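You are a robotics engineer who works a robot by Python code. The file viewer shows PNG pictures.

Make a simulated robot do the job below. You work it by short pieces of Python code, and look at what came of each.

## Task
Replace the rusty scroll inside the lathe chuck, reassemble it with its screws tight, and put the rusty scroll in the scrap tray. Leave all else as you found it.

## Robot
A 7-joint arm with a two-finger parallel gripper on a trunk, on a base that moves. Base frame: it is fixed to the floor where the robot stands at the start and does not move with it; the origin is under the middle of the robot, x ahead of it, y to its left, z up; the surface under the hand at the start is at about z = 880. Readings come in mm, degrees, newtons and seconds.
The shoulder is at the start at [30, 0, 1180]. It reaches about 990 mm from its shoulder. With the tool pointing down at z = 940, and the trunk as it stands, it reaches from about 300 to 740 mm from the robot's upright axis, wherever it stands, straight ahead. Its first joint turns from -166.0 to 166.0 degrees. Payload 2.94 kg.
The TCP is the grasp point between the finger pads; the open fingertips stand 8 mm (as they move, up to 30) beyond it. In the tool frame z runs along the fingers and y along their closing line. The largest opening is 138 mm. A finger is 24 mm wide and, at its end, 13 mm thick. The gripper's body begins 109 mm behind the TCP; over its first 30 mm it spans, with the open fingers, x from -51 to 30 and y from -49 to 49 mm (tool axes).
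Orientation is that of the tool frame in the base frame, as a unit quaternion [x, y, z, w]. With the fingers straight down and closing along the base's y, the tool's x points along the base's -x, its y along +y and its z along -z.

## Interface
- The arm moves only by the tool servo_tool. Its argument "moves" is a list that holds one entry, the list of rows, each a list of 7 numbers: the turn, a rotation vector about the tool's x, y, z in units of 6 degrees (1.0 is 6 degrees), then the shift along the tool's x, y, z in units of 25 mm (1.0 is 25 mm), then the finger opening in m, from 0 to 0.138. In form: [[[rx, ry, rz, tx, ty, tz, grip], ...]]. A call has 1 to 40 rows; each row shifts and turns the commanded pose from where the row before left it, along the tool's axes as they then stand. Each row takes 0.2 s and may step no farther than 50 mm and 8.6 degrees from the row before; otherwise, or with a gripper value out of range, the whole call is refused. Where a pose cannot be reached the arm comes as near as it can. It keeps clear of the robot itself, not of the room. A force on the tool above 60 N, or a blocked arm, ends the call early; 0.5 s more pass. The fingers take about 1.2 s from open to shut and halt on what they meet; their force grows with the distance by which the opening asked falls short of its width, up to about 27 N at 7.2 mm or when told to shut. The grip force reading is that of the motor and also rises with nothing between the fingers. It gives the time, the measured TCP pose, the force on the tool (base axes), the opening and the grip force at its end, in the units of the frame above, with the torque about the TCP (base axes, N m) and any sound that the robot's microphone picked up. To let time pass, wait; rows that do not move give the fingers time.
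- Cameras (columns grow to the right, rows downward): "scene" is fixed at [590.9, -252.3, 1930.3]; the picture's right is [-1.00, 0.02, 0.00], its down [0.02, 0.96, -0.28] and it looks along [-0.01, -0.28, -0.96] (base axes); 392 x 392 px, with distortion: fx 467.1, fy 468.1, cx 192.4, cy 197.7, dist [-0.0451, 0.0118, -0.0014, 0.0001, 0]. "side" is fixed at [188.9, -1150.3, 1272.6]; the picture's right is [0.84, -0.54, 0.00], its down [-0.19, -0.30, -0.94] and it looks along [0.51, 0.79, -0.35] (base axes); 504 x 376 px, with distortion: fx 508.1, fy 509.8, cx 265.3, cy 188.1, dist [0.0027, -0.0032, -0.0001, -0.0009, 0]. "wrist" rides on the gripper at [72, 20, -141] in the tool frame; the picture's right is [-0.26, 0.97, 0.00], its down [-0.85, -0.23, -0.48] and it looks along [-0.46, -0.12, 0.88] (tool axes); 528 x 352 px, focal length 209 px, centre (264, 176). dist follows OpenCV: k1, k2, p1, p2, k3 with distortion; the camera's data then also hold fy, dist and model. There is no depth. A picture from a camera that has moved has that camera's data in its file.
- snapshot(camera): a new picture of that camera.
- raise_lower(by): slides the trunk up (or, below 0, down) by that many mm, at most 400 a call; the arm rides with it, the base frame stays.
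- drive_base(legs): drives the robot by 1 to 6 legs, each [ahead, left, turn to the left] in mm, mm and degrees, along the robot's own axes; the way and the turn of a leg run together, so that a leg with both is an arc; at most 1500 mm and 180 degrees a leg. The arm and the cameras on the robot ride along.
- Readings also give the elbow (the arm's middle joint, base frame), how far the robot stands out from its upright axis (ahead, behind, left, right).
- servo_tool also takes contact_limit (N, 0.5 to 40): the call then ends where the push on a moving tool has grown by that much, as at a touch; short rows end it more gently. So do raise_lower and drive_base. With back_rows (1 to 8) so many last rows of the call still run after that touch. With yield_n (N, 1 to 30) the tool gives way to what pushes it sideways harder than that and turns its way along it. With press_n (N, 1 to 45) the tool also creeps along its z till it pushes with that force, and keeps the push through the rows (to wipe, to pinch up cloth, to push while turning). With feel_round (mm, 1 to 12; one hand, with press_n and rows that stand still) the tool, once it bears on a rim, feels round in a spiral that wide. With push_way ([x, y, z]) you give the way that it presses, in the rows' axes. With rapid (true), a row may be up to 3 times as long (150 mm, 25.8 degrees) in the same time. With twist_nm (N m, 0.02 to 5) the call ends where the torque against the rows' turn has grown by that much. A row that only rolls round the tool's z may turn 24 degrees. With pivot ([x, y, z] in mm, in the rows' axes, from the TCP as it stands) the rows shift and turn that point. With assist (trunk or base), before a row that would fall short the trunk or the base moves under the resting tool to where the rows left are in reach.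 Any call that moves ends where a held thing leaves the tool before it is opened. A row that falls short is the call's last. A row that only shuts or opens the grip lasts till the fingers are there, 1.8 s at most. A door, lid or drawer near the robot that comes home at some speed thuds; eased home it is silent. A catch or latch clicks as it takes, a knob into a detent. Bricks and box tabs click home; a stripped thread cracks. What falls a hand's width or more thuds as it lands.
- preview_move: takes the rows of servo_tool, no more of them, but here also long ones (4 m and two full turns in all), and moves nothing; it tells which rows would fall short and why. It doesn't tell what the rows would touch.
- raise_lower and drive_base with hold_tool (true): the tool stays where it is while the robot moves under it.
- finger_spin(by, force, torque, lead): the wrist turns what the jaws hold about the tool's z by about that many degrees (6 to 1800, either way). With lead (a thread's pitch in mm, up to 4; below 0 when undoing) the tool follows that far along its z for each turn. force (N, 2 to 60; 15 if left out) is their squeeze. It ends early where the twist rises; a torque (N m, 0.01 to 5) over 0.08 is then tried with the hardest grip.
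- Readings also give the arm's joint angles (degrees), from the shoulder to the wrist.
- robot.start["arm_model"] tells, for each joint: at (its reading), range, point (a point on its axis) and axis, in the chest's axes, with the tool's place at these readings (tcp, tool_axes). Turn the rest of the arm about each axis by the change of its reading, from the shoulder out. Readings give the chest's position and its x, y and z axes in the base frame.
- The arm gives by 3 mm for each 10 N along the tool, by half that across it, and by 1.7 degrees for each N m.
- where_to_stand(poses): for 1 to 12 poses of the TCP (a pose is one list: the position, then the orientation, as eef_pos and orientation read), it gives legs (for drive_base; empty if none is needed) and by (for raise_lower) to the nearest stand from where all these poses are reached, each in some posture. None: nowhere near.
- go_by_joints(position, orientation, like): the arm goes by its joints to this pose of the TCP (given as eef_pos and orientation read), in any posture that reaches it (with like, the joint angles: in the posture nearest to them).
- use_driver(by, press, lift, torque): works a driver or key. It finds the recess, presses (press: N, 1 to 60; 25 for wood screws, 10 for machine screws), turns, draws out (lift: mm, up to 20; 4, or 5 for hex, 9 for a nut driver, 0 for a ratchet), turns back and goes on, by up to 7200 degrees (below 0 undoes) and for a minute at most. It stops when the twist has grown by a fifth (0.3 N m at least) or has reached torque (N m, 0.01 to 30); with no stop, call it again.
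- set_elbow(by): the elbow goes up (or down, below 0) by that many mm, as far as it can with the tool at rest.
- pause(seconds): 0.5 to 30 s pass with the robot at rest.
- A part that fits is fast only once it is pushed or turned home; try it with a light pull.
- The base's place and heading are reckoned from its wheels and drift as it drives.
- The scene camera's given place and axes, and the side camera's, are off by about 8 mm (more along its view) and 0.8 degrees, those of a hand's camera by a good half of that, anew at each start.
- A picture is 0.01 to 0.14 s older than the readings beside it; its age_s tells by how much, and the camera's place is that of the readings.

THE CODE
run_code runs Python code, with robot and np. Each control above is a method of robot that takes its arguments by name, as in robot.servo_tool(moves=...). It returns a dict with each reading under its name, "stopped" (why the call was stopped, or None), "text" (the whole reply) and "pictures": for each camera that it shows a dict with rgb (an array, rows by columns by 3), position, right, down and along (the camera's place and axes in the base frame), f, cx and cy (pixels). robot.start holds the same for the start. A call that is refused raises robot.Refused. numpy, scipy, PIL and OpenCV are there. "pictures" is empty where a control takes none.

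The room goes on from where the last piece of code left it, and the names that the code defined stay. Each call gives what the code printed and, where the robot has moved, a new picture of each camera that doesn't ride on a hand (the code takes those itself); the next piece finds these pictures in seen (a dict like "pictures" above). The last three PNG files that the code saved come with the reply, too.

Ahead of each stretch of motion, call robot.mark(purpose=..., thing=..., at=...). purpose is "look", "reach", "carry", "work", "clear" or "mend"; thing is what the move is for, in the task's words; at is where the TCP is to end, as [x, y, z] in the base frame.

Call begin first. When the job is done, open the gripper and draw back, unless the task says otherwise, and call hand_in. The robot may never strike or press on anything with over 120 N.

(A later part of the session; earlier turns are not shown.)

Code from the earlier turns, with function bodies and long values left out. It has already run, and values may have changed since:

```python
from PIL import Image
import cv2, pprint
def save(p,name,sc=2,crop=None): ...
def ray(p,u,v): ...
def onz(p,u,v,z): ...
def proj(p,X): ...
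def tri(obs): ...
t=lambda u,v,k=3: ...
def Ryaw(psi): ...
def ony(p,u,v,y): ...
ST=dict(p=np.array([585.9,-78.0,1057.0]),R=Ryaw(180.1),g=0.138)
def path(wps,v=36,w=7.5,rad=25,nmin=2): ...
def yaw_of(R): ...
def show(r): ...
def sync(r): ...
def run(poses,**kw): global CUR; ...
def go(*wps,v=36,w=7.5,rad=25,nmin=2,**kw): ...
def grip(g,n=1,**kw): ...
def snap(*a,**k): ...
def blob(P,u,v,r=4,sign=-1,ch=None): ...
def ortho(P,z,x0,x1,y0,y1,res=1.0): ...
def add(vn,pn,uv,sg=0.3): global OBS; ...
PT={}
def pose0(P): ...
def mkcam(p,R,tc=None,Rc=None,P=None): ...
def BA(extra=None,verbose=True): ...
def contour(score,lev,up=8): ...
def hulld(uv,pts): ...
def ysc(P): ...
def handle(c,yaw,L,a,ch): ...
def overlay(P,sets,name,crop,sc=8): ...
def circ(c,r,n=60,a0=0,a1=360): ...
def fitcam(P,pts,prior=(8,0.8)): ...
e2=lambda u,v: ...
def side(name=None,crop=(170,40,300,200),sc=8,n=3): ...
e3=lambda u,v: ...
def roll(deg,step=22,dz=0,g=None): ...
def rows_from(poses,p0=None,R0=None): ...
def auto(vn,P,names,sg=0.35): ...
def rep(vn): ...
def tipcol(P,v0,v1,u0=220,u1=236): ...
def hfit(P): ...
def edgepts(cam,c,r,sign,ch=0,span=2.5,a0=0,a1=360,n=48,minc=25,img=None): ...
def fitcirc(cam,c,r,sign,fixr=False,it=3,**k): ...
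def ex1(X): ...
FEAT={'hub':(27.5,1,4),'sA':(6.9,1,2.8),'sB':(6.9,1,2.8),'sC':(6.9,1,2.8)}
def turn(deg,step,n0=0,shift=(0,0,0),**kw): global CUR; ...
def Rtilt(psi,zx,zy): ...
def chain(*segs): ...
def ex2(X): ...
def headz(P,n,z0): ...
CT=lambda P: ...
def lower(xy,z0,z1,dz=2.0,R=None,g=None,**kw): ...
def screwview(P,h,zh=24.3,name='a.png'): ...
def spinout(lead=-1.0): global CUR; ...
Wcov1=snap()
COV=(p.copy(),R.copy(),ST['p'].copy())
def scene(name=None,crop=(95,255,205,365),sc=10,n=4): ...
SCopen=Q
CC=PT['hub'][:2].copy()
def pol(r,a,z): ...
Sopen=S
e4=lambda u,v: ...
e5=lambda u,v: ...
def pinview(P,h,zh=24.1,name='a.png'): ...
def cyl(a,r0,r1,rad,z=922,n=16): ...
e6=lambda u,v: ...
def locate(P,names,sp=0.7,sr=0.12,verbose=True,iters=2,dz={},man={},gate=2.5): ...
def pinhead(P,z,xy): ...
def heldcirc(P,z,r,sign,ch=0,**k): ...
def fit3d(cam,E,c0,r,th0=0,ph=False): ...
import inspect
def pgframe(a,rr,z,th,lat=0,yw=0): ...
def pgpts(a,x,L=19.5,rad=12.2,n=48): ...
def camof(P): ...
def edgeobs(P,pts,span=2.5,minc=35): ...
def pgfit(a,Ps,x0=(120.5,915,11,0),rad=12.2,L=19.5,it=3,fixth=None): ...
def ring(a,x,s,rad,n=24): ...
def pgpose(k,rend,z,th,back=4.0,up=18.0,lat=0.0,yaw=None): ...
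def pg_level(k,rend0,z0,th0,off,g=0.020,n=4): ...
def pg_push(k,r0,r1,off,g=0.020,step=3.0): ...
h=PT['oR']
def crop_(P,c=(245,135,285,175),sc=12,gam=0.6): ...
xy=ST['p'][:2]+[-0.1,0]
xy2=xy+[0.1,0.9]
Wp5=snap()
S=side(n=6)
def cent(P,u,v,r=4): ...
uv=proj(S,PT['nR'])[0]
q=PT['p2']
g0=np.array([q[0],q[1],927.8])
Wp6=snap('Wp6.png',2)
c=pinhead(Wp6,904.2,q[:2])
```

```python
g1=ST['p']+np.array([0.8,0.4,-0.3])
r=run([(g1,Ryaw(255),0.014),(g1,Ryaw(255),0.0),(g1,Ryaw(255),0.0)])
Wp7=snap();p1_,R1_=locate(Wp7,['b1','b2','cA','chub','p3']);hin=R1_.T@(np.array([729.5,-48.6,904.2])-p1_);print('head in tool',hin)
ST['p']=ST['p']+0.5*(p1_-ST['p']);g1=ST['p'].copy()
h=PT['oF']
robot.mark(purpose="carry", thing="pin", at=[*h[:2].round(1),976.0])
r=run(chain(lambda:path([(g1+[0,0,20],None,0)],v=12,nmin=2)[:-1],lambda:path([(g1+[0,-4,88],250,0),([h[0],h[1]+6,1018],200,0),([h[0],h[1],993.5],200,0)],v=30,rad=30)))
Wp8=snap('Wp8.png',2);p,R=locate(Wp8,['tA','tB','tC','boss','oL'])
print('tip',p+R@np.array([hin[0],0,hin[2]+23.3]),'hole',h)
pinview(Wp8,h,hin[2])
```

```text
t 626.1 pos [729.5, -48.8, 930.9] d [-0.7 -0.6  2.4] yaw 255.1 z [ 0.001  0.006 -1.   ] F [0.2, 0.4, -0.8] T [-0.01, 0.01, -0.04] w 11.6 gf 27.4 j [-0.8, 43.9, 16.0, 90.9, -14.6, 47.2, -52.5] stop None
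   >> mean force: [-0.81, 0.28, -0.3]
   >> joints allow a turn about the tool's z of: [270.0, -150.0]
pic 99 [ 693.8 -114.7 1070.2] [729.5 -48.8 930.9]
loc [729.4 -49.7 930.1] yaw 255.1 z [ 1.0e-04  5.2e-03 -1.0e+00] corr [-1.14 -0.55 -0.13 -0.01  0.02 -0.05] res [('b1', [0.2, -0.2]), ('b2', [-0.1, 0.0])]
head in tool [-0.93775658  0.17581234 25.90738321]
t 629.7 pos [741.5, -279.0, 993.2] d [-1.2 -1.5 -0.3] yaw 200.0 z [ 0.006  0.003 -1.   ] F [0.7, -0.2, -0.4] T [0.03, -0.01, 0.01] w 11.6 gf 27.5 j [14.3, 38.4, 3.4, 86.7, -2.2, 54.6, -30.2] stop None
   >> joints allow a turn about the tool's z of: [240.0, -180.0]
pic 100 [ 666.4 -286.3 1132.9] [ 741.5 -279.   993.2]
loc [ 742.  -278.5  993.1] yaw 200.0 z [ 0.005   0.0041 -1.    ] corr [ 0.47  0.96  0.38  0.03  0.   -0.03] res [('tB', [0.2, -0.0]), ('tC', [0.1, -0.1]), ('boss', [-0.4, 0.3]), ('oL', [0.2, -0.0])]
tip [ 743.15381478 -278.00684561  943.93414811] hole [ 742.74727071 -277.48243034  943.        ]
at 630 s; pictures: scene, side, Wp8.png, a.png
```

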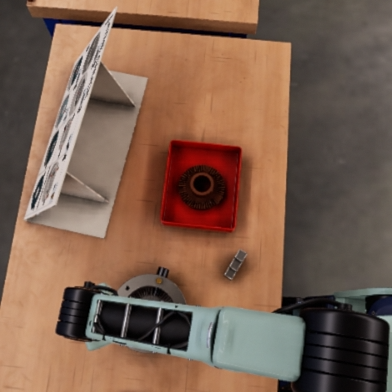

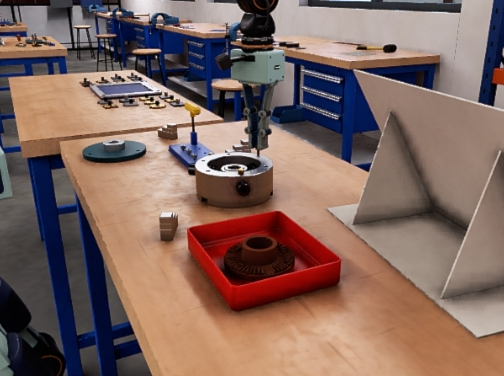

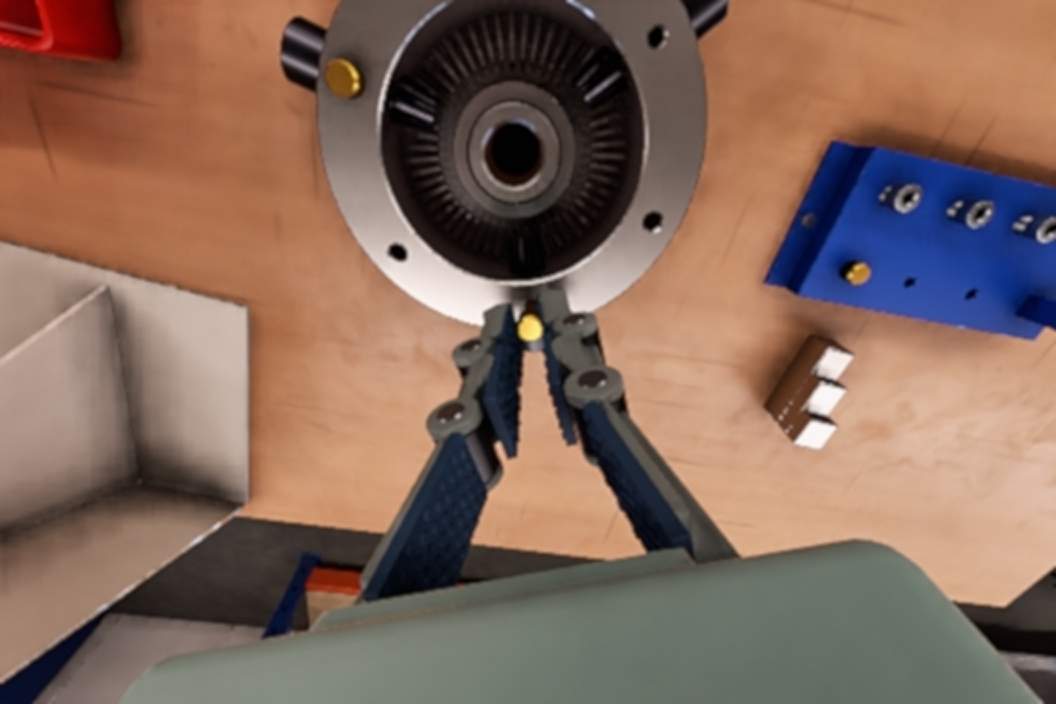

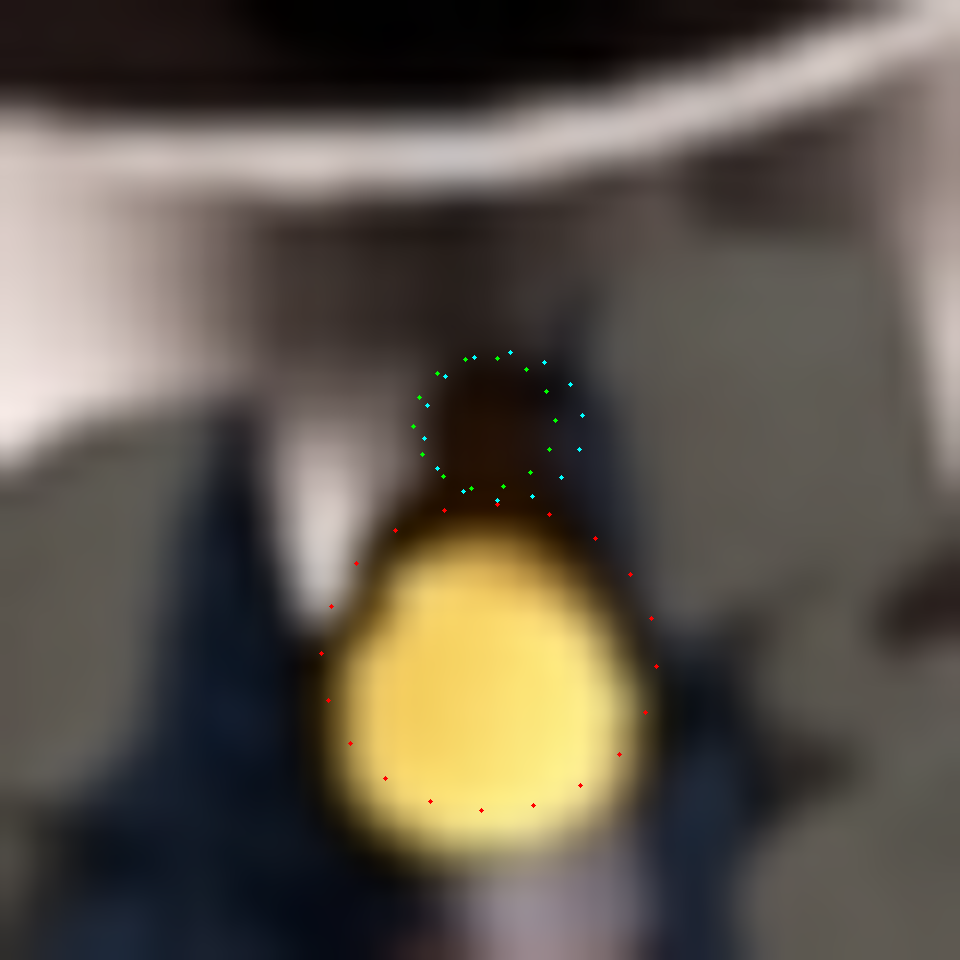

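```python
print(heldcirc(Wp8,24.8,5.8,1,span=2.5,img=Wp8['rgb'][:,:,0].astype(float)-Wp8['rgb'][:,:,2],minc=15))
xy=ST['p'][:2]+[-0.75,0.1]
r=run([(np.array([*xy,z]),Ryaw(200),0.0) for z in (993.2,992.4,991,989,987,985,983,981,979,977.5,976,974.5)],contact_limit=7)
Wp9=snap();p,R=locate(Wp9,['tA','tB','tC','boss','oL'])
pinview(Wp9,h,24.8)
S=side(n=6);uv=proj(S,PT['nF'])[0];print(uv,cent(S,*uv),cent(Sopen,*uv))
Image.fromarray(np.hstack([crop_(P,(247,140,269,162),28,1) for P in (Sopen,S)])).save('b.png')
```

```text
(array([-1.54133649, -0.54114996, 24.8       ]), np.float64(5.7798915121937995), np.float64(0.23334830853721922), 48)
t 632.3 pos [742.8, -276.8, 976.6] d [0.8 0.6 2.1] yaw 200.1 z [ 0.003  0.005 -1.   ] F [-0.4, -0.4, 4.6] T [-0.01, -0.01, -0.03] w 11.6 gf 26.6 j [14.0, 40.0, 3.3, 87.0, -2.4, 53.0, -30.0] stop None
   >> joints allow a turn about the tool's z of: [240.0, -180.0]
pic 101 [ 666.5 -284.3 1117.4] [ 742.8 -276.8  976.6]
loc [ 742.4 -277.6  976.4] yaw 200.1 z [ 0.0017  0.0045 -1.    ] corr [ 0.41 -0.35 -0.14 -0.01 -0.02 -0.02] res [('tB', [0.3, -0.4]), ('tC', [-0.1, -0.3]), ('boss', [-0.4, 0.4]), ('oL', [0.1, 0.3])]
[256.97452823 152.25431675] (np.float64(258.7670807453416), np.float64(152.19099378881987)) (np.float64(256.93691810754325), np.float64(151.2718981569447))
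at 632 s; pictures: scene, side, a.png, b.png
```

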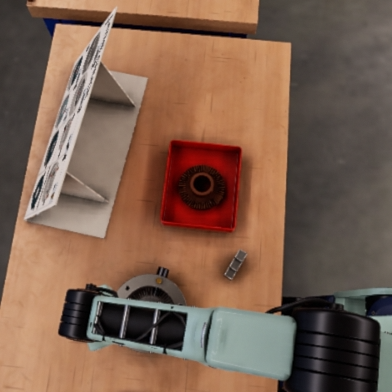

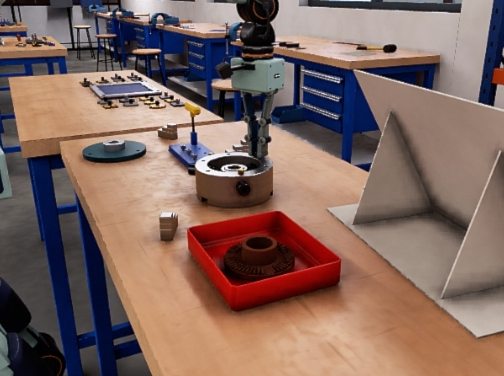

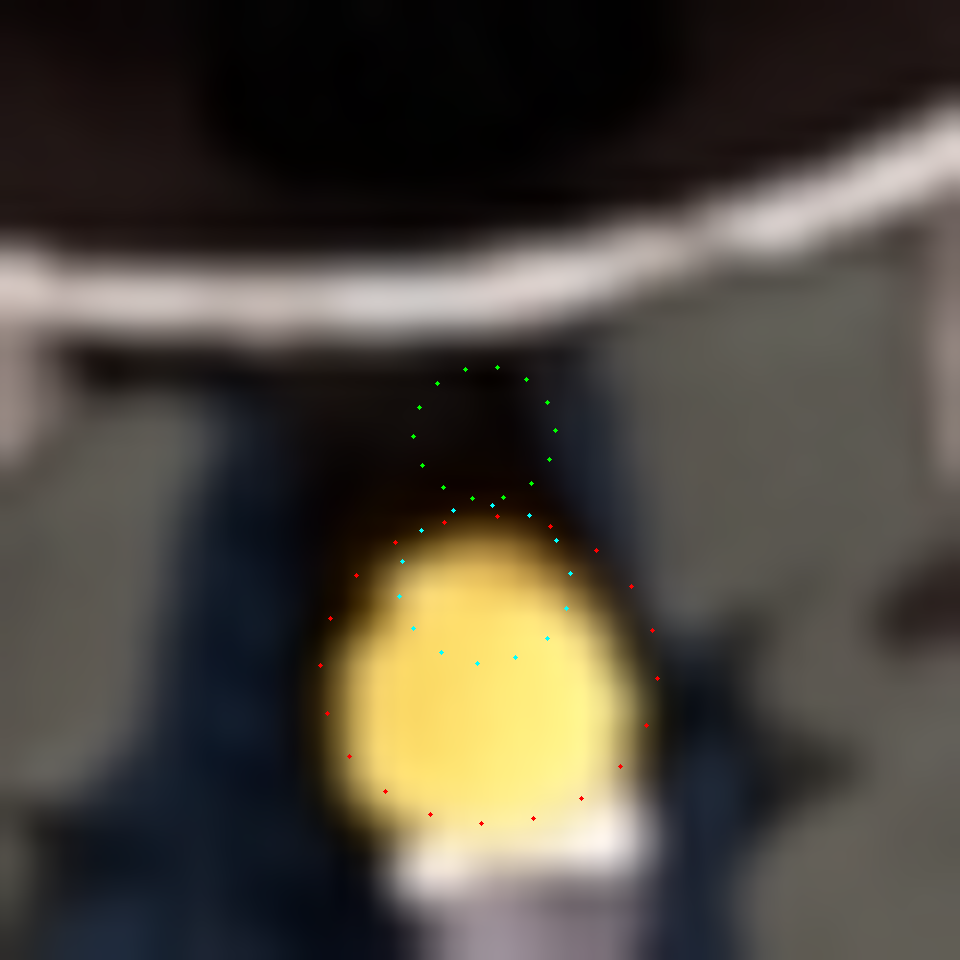

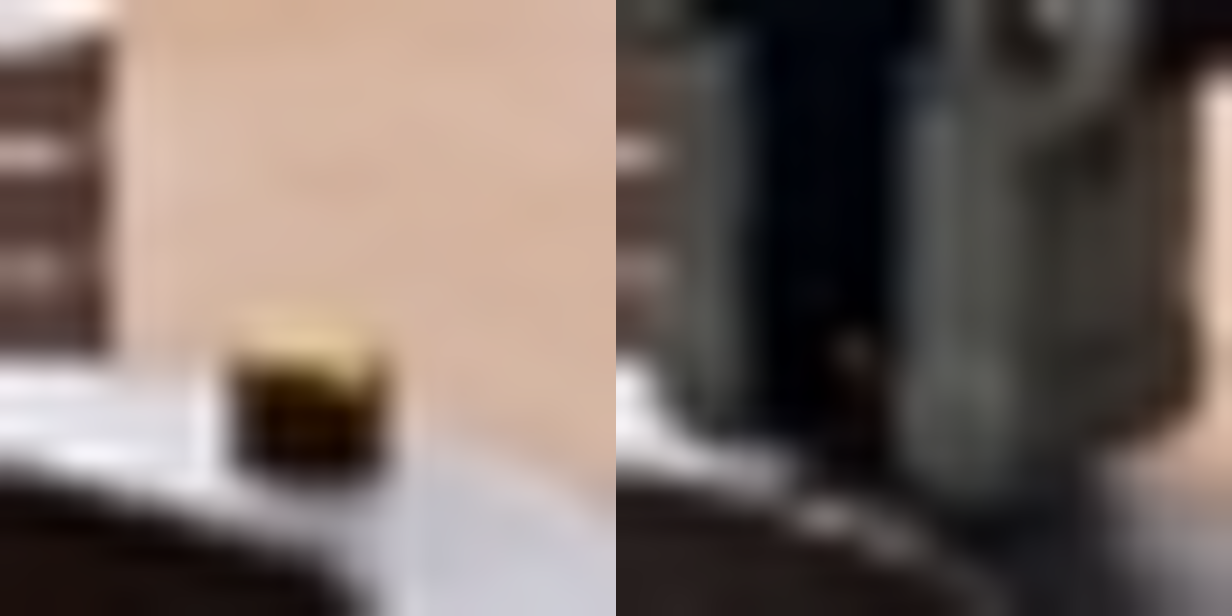

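```python
robot.mark(purpose="clear", thing="pin", at=[*h[:2].round(1),1005])
r=run([(np.array([*xy,975.6]),Ryaw(200),0.018),(np.array([*xy,976.5]),Ryaw(200),0.022),(np.array([*xy,977.5]),Ryaw(200),0.022)])
q=PT['p1'];g0=np.array([q[0],q[1],927.8])
robot.mark(purpose="reach", thing="pin", at=g0.round(1).tolist())
r=go((np.array([*ST['p'][:2],1006]),None,22),([q[0]+1,q[1]-10,1000],142,22),(g0+[0,0,30],142,22),(g0+[0,0,0.3],142,22),v=30,rad=28)
Wp10=snap('Wp10.png',2);p,R=locate(Wp10,['b1','b2','p2','p3','tB','oL','boss'])
c=pinhead(Wp10,904.2,q[:2]);print(c,q)
pinview(Wp10,q)
S=side(n=6);uv=proj(S,PT['nF'])[0];print(uv,cent(S,*uv),cent(Sopen,*uv))
Image.fromarray(np.vstack([crop_(P,(200,140,280,185),14,1) for P in (Sopen,S)])).save('b.png')
```

```text
t 633.1 pos [741.9, -278.4, 976.6] d [-0.1 -1.  -0.9] yaw 200.1 z [ 0.003  0.005 -1.   ] F [-0.3, 0.3, -0.3] T [-0.02, 0.0, 0.0] w 22.1 gf 0.0 j [14.0, 39.9, 3.3, 87.2, -2.4, 52.9, -30.0] stop None
   >> joints allow a turn about the tool's z of: [240.0, -180.0]
t 636.1 pos [725.8, -90.6, 926.5] d [ 1.2 -0.2 -1.6] yaw 142.2 z [-0.005  0.004 -1.   ] F [-0.1, -1.1, -0.2] T [0.01, 0.04, -0.01] w 22.1 gf 0.1 j [-13.1, 41.8, -7.3, 93.6, 7.2, 45.2, 40.4] stop None
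   >> joints allow a turn about the tool's z of: [170.0, -260.0]
pic 102 [ 680.6  -30.8 1069.4] [725.8 -90.6 926.5]
loc [725.  -90.3 927.5] yaw 142.2 z [-0.0067  0.0028 -1.    ] corr [-0.24 -0.01  0.3  -0.13  0.12  0.  ] res [('b1', [0.2, -0.8]), ('b2', [2.3, 0.8]), ('p2', [-0.9, -0.2]), ('p3', [-0.8, -0.5]), ('tB', [0.1, -0.2]), ('oL', [-0.3, 0.3]), ('boss', [0.3, 0.5])]
(array([725.4001891 , -90.84825157, 904.2       ]), np.float64(5.905281590130834), np.float64(0.14938130913639824), 48) [724.64891653 -90.36726908 894.88641465]
[256.97452823 152.25431675] (np.float64(256.95930011411184), np.float64(151.3046785850133)) (np.float64(256.93691810754325), np.float64(151.2718981569447))
at 636 s; pictures: scene, side, Wp10.png, a.png, b.png
```

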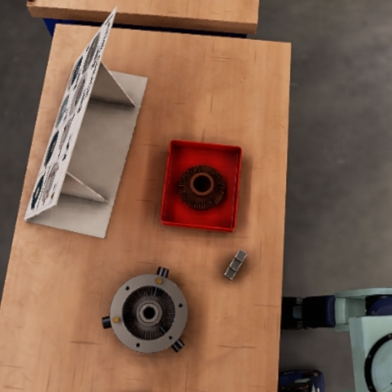

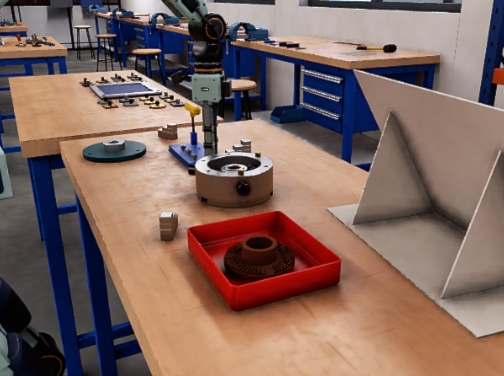

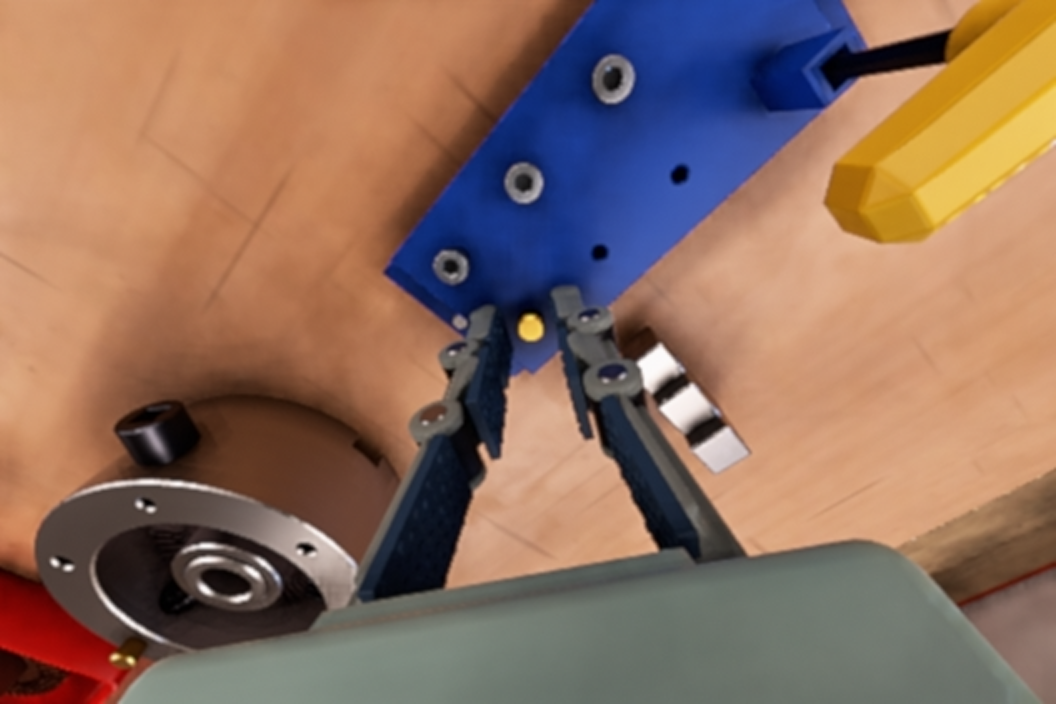

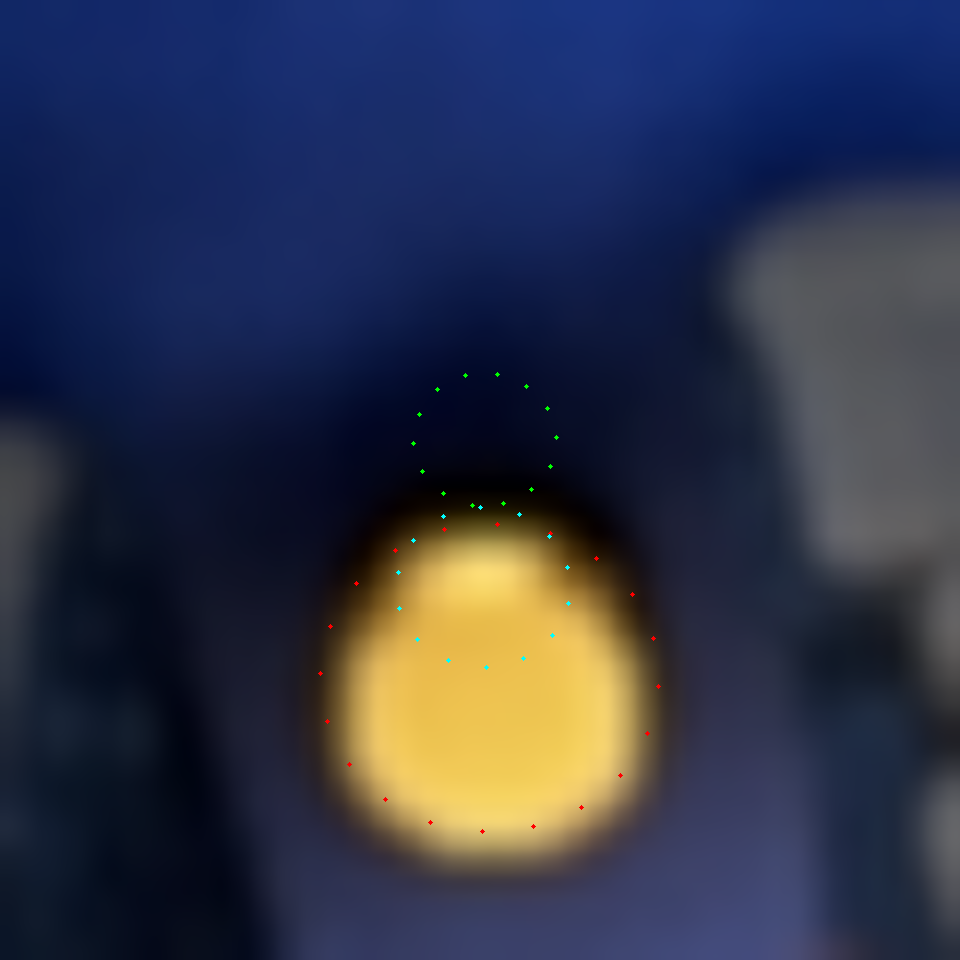

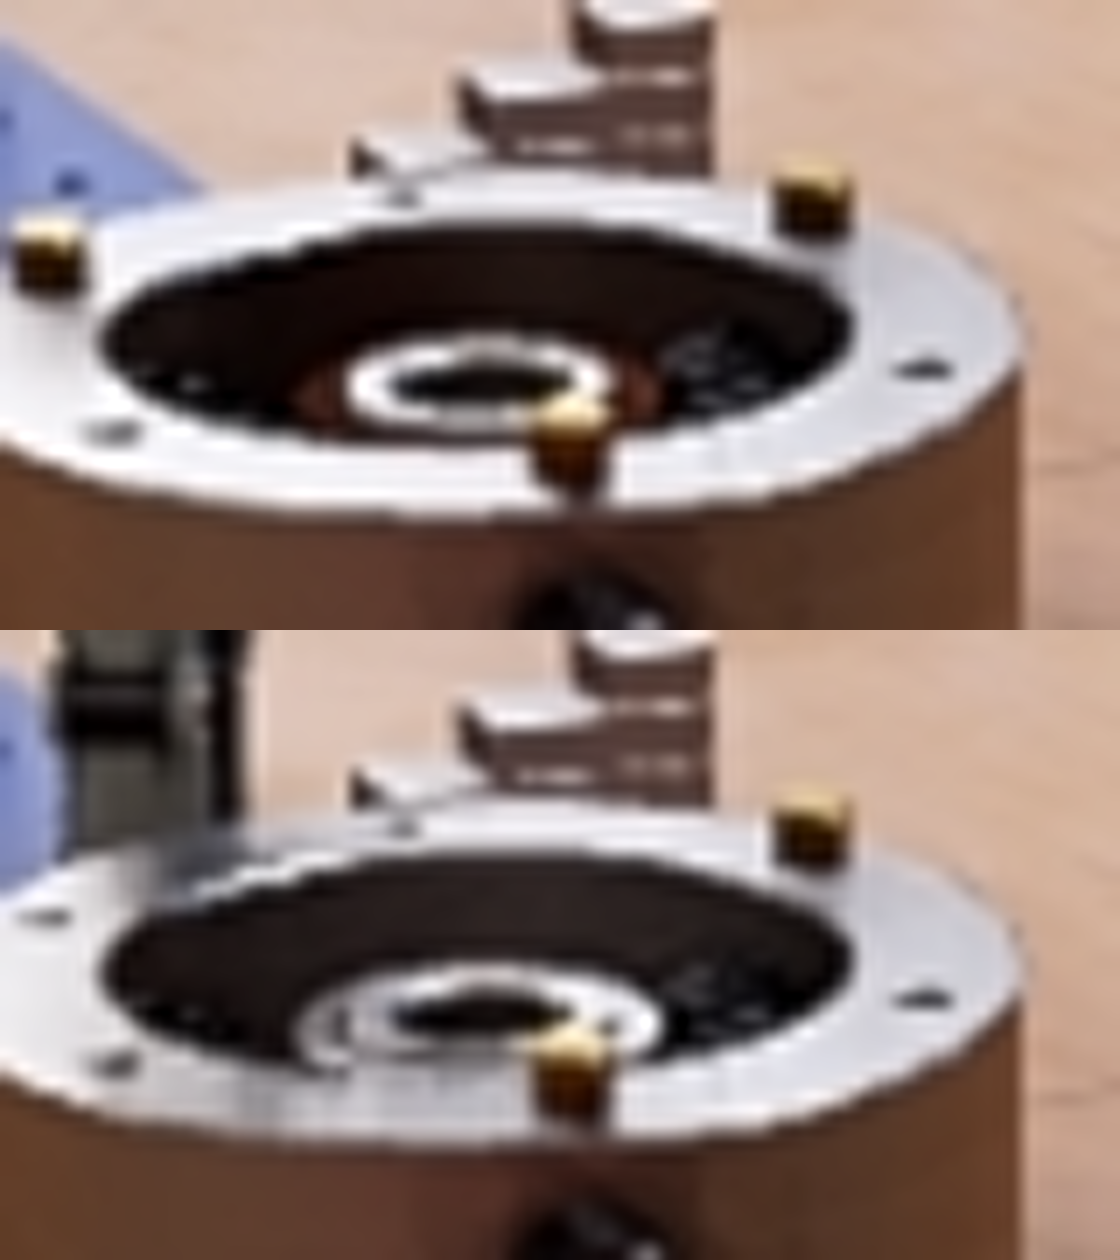

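```python
g1=ST['p']+np.array([0.3,-0.3,0])
r=run([(g1,Ryaw(142),0.014),(g1,Ryaw(142),0.0),(g1,Ryaw(142),0.0)])
Wp11=snap();p1_,R1_=locate(Wp11,['b1','b2','p2','p3','tB','oL','boss']);hin=R1_.T@(np.array([725.0,-90.6,904.2])-p1_);print('head in tool',hin)
h=PT['oL']
robot.mark(purpose="carry", thing="pin", at=[*h[:2].round(1),976.0])
r=run(chain(lambda:path([(g1+[0,0,20],None,0)],v=12,nmin=2)[:-1],lambda:path([(g1+[-3,-4,88],144,0),([h[0]+4,h[1]+6,1018],165,0),([h[0],h[1],993.5],165,0)],v=28,rad=30)))
Wp12=snap('Wp12.png',2);p,R=locate(Wp12,['tA','tB','tC','boss','b1','p1'])
c=heldcirc(Wp12,hin[2],5.8,1,span=2.5,img=Wp12['rgb'][:,:,0].astype(float)-Wp12['rgb'][:,:,2],minc=15);print(c)
print('tip',p+R@np.array([hin[0],0,hin[2]+23.3]),'hole',h)
pinview(Wp12,h,hin[2])
```

```text
t 637.2 pos [725.7, -90.6, 926.4] d [ 0.8  0.1 -1.7] yaw 142.2 z [ 0.006  0.004 -1.   ] F [0.1, -0.2, -0.3] T [0.03, 0.0, -0.01] w 12.2 gf 26.7 j [-13.2, 41.5, -7.3, 94.2, 7.2, 44.4, 40.4] stop None
   >> mean force: [0.42, 0.19, 0.07]
   >> joints allow a turn about the tool's z of: [170.0, -260.0]
pic 103 [ 679.9  -31.3 1066.9] [725.7 -90.6 926.4]
loc [724.9 -90.4 927.2] yaw 142.4 z [ 0.003   0.0016 -1.    ] corr [-0.58  0.22  1.05 -0.15  0.11  0.13] res [('b1', [0.2, -0.7]), ('p2', [-0.2, -0.1]), ('p3', [-0.0, 0.1]), ('tB', [0.1, -0.1]), ('oL', [-0.3, 0.2]), ('boss', [0.2, 0.4])]
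head in tool [-0.18238448 -0.16749986 22.98819522]
t 640.5 pos [631.9, -240.3, 993.9] d [-0.1 -0.2  0.4] yaw 164.9 z [ 0.     0.002 -1.   ] F [-0.2, 0.5, -0.4] T [0.01, -0.04, 0.0] w 12.2 gf 26.5 j [4.7, 23.8, -6.2, 112.4, 3.8, 44.0, 2.1] stop None
   >> joints allow a turn about the tool's z of: [220.0, -230.0]
pic 104 [ 568.  -202.8 1134. ] [ 631.9 -240.3  993.9]
loc [ 632.4 -240.3  991.8] yaw 165.1 z [-0.0019  0.0027 -1.    ] corr [ 0.28  0.07 -1.62  0.01  0.09  0.12] res [('tA', [-0.1, 0.5]), ('tC', [0.5, -0.8]), ('b1', [-0.1, -0.2]), ('p1', [-0.1, 0.1])]
(array([-0.04686831, -0.57842129, 22.98819522]), np.float64(5.64297778629707), np.float64(0.25185545617506566), 48)
tip [ 632.46426152 -240.21892977  945.48034308] hole [ 632.03017497 -240.12451089  943.        ]
at 640 s; pictures: scene, side, Wp12.png, a.png
```

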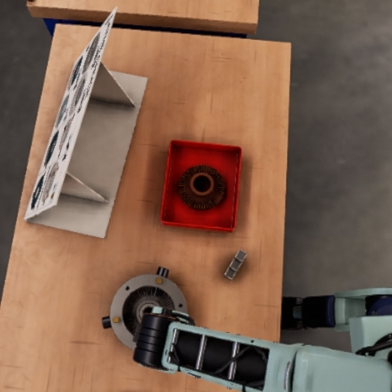

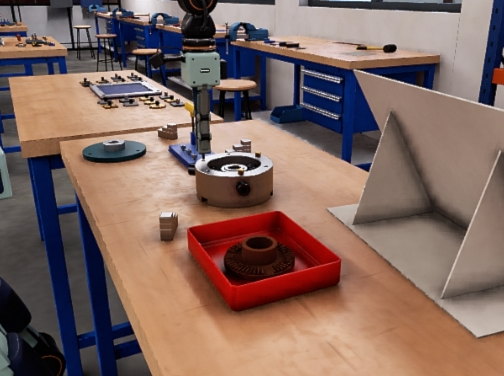

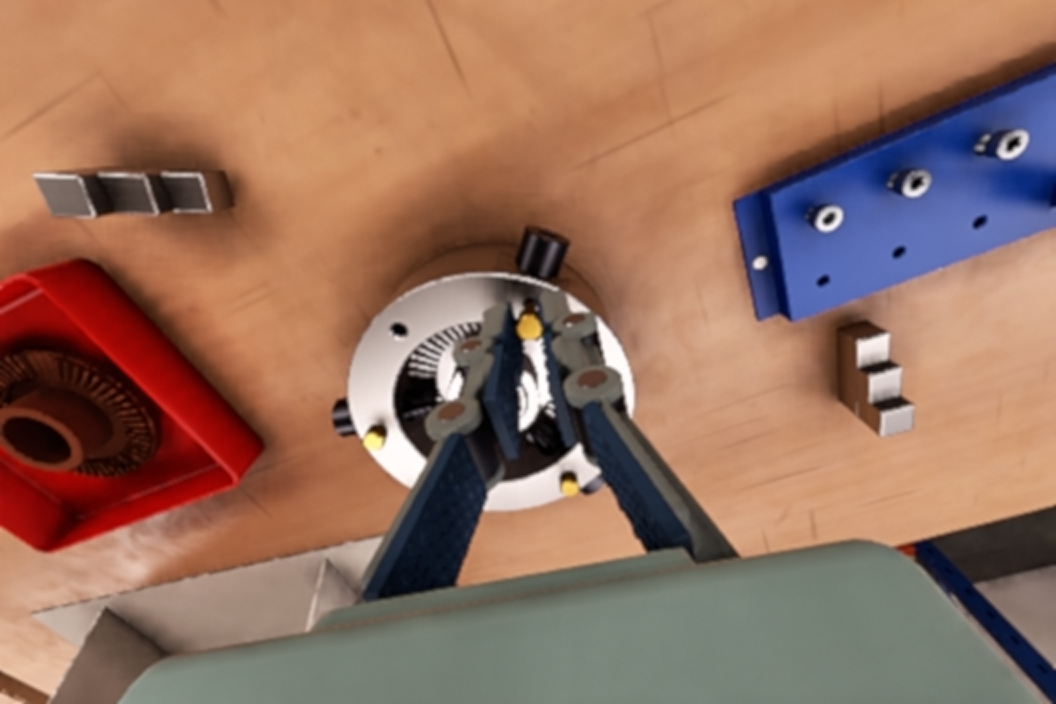

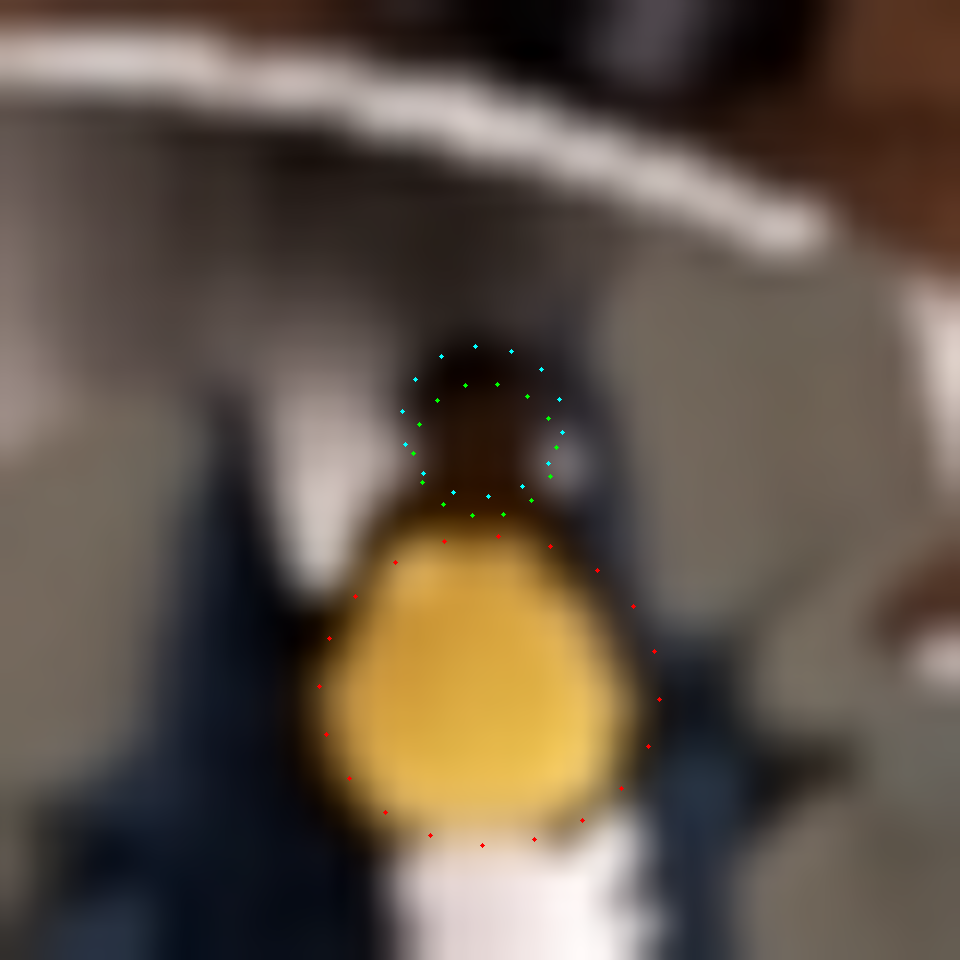

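```python
xy=ST['p'][:2]+[-0.2,0.1]
r=run([(np.array([*xy,z]),Ryaw(165),0.0) for z in (992.4,991,989,987,985,983,981,979,977.5,976,974.7,973.7)],contact_limit=7)
Wp13=snap();p,R=locate(Wp13,['tA','tB','tC','boss','b1','p1'])
pinview(Wp13,h,23)
```

```text
t 643.1 pos [631.5, -240.3, 975.4] d [-0.3 -0.3  1.7] yaw 164.9 z [ 0.003  0.004 -1.   ] F [-0.6, 2.2, 5.4] T [0.1, 0.1, 0.0] w 12.2 gf 26.8 j [4.9, 25.8, -5.9, 113.0, 4.2, 41.4, 1.7] stop None
   >> joints allow a turn about the tool's z of: [220.0, -230.0]
pic 105 [ 569.3 -203.1 1116. ] [ 631.5 -240.3  975.4]
loc [ 632.1 -240.9  974.6] yaw 165.0 z [-4.0e-04  3.5e-03 -1.0e+00] corr [-0.54 -0.44 -0.53 -0.03  0.07  0.1 ] res [('tA', [1.2, -0.0]), ('tB', [-1.3, 1.7]), ('tC', [-0.2, 0.1]), ('b1', [0.1, -0.5]), ('p1', [-0.1, -0.5])]
at 643 s; pictures: scene, side, a.png
```

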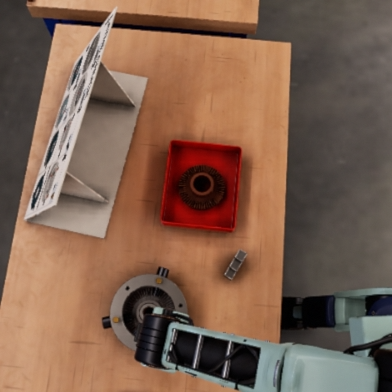

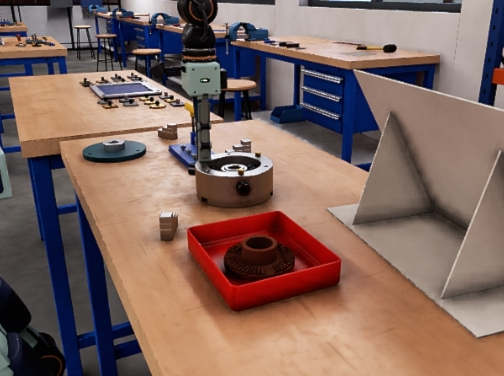

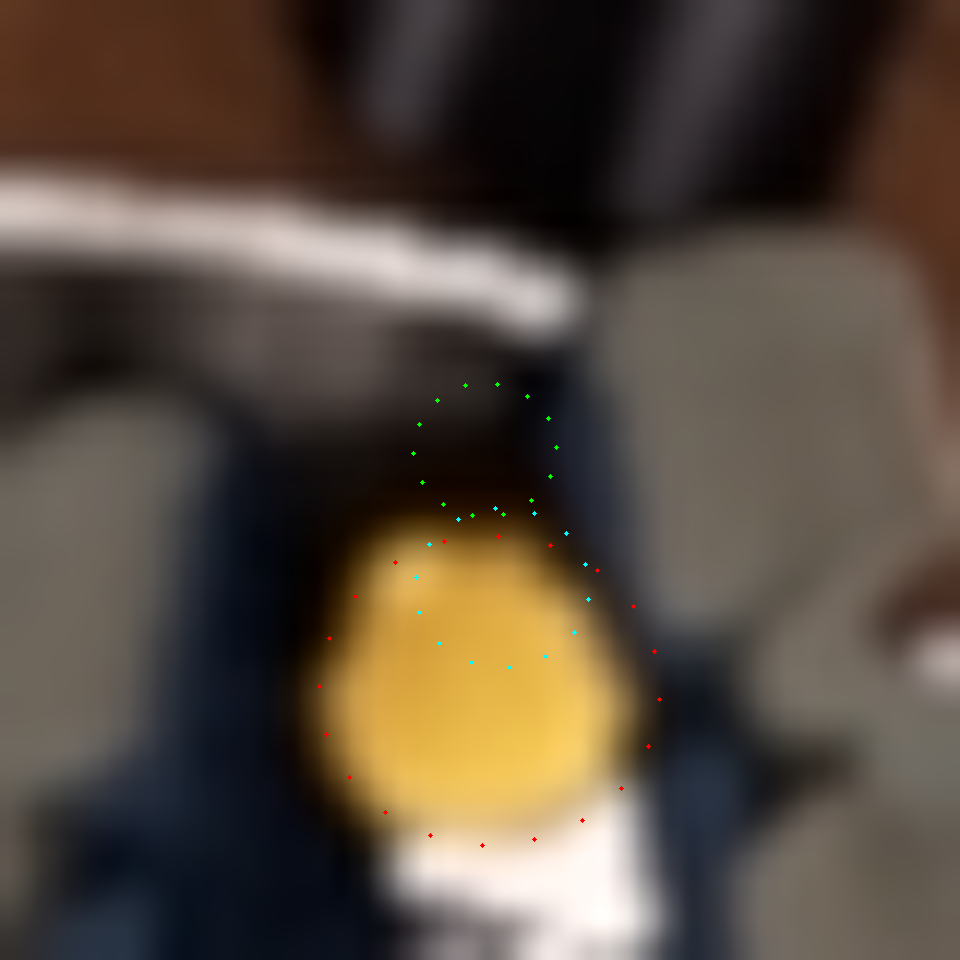

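```python
for k in 'ABC':
    a=PT['c'+k]-PT['chub'];b=PT['t'+k]-np.r_[CC,0]
    print(k,np.hypot(*a[:2]).round(1),np.degrees(np.arctan2(a[1],a[0])).round(1),np.hypot(*b[:2]).round(1),np.degrees(np.arctan2(b[1],b[0])).round(1),PT['c'+k].round(1))
print(PT['chub'],PT['hub'],FEAT)
for n in ['Wcov0','Wcov1','Wcov2','Wcov3']:
    P=globals()[n];print(n,P['cp'].round(1),'yaw %.1f'%yaw_of(P['cR']),P['w'],P['j'],'pose' in P and P['pose'][0].round(1))
print(COV if 'COV' in globals() else None)
im=np.vstack([np.hstack([cv2.resize(globals()[n]['rgb'][20:280,110:420],None,fx=2.4,fy=2.4,interpolation=cv2.INTER_CUBIC) for n in row]) for row in [['Wcov0','Wcov1'],['Wcov2','Wcov3']]])
Image.fromarray(im).save('a.png')
```

```text
A 67.4 -168.6 67.4 -168.6 [488.4 110.3 892. ]
B 67.5 71.3 67.5 71.3 [576.2 187.6 892. ]
C 67.5 -48.7 67.5 -48.7 [599.1  73.  892. ]
[554.53759576 123.61325939 907.5       ] [ 676.60442041 -290.76474313  974.32527964] {'hub': (27.5, 1, 4), 'sA': (6.9, 1, 2.8), 'sB': (6.9, 1, 2.8), 'sC': (6.9, 1, 2.8), 'bore': (12.3, -1, 3), 'boss': (19.3, 1, 3, 2), 'chub': (27.5, 1, 4), 'oldhub': (27, 1, 3, 0), 'new': (19.6, -1, 3, 2)}
Wcov0 [ 676.6 -290.8 1012. ] yaw 180.0 69.9 [16.3, 28.6, 2.1, 100.3, -1.2, 51.1, -13.6] [ 675.9 -290.3 1011.5]
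Wcov1 [ 676.6 -290.8  990.5] yaw 180.0 52.7 [16.3, 30.5, 2.1, 101.1, -1.3, 48.4, -13.6] [ 676.5 -290.6  991.1]
Wcov2 [554.  124.4 925.3] yaw 180.0 52.7 [-30.0, 33.7, 11.0, 110.4, -10.1, 36.7, 47.4] False
Wcov3 [555.  125.  924.2] yaw 180.0 65.4 [-30.0, 33.9, 10.9, 110.4, -10.2, 36.6, 47.3] [554.6 123.2 924.1]
(array([ 676.46244285, -290.60121653,  991.08993003]), array([[-9.99999674e-01, -5.85837504e-04, -5.55533656e-04],
       [-5.85461342e-04,  9.99999599e-01, -6.77039422e-04],
       [ 5.55930068e-04, -6.76713958e-04, -9.99999616e-01]]), array([ 676.60442041, -290.76474313,  990.5       ]))
at 643 s; pictures: a.png
```

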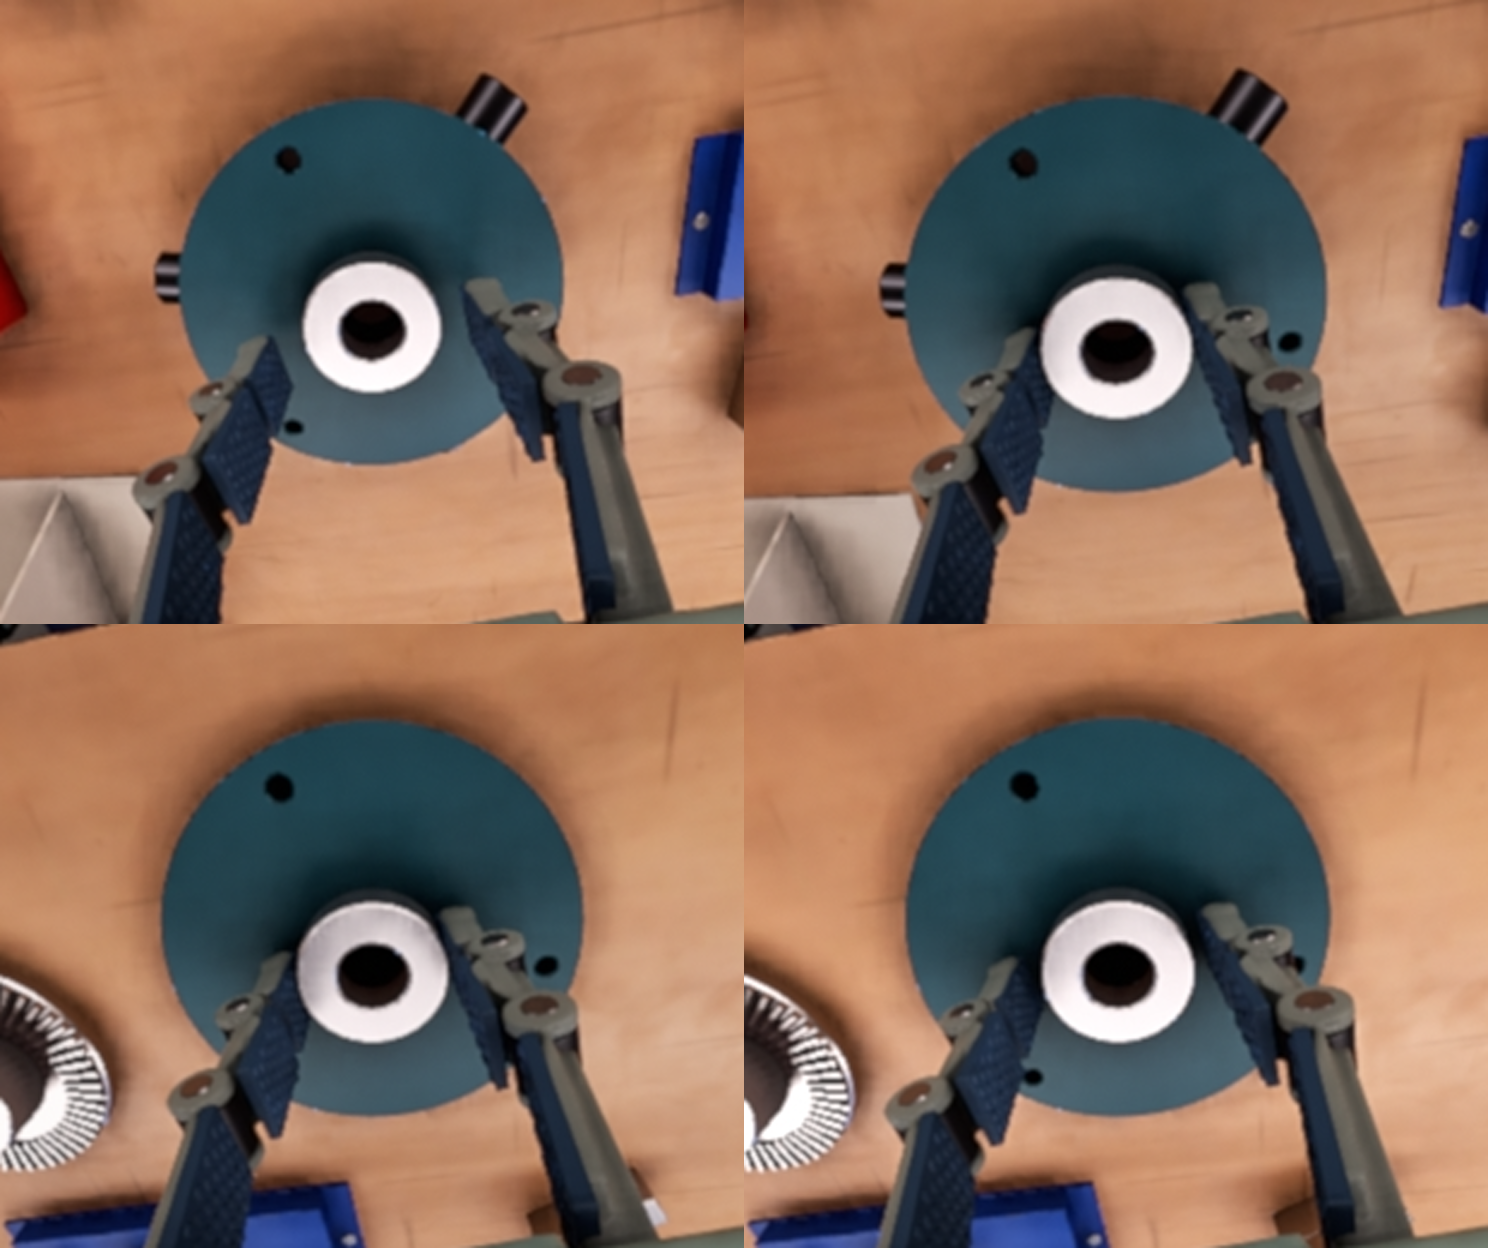

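```python
robot.mark(purpose="clear", thing="pin", at=[*h[:2].round(1),1005])
r=run([(np.array([*xy,974.8]),Ryaw(165),0.018),(np.array([*xy,975.8]),Ryaw(165),0.022),(np.array([*xy,976.8]),Ryaw(165),0.022)])
g0=np.array([554.5,123.6,924.3])
robot.mark(purpose="reach", thing="cover", at=g0.round(1).tolist())
r=go((np.array([*ST['p'][:2],1004]),None,22),([g0[0]+3,g0[1]-15,995],180,67),(g0+[0,0,32],180,67),(g0,180,67),v=34,rad=28)
Wc0=snap('Wc0.png',2);p,R=locate(Wc0,['chub','cA','cB','cC','b2','p3'])
def holes(P,z,names,base):
    o={}
    for k in names:
        X=np.r_[base[k][:2],z];uv=proj(P['cam'],X)[0];d=(X-P['cam']['position'])@P['cam']['along']
        try:
            c,rr_,e_,n_=fitcirc(P['cam'],X,4.4,-1,span=2.5,ch=1,minc=8);o[k]=c;print(k,c.round(2),'r %.2f e %.2f'%(rr_,e_),n_,(c-X).round(2))
        except Exception as ex: print(k,ex)
    return o
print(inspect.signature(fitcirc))
holes(Wc0,892,['cA','cB','cC'],PT);print(fitcirc(Wc0['cam'],PT['chub'],27.5,1,span=4))
print('Wcov1');holes(Wcov1,958.8,['sA','sB'],PT);print(fitcirc(Wcov1['cam'],PT['hub'],27.5,1,span=4))
S=side(n=6);Q=scene(n=6)
for k in ('nL','nR','nF'):
    uv=proj(S,PT[k])[0];print(k,np.round(cent(S,*uv),2),np.round(cent(Sopen,*uv),2))
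Image.fromarray(np.vstack([crop_(P,(175,140,295,210),9,1) for P in (Sopen,S)])).save('b.png')
Image.fromarray(np.hstack([crop_(P,(92,255,205,368),7,1) for P in (SCopen,Q)])).save('c.png')
```

```text
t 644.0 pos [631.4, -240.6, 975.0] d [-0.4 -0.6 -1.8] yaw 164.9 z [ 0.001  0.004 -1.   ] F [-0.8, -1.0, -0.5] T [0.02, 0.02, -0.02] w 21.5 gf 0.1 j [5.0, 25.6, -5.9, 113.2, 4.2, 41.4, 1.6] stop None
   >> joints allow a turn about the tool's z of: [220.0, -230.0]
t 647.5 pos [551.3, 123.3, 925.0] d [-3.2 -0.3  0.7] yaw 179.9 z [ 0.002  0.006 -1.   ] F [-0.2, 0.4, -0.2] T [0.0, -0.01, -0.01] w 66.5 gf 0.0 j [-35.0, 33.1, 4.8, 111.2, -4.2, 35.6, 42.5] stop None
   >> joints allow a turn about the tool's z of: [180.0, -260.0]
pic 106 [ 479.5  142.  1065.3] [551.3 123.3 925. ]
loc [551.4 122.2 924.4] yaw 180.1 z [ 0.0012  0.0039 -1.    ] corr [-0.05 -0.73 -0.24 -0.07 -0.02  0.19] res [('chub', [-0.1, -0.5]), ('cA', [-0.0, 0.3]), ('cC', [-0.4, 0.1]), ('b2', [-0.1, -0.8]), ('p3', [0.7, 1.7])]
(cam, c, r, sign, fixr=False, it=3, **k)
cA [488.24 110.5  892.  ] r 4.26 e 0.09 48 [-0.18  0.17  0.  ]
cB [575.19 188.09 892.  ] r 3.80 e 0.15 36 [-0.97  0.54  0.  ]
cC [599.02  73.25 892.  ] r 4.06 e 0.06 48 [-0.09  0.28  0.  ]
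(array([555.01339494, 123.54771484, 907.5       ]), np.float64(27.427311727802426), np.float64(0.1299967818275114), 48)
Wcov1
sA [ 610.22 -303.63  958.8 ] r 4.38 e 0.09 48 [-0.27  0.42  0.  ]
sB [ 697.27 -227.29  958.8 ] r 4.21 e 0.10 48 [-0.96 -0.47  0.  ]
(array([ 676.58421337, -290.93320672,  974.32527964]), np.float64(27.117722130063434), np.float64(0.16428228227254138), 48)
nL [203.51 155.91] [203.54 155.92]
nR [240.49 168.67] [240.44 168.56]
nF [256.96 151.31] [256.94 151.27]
at 647 s; pictures: scene, side, Wc0.png, b.png, c.png
```

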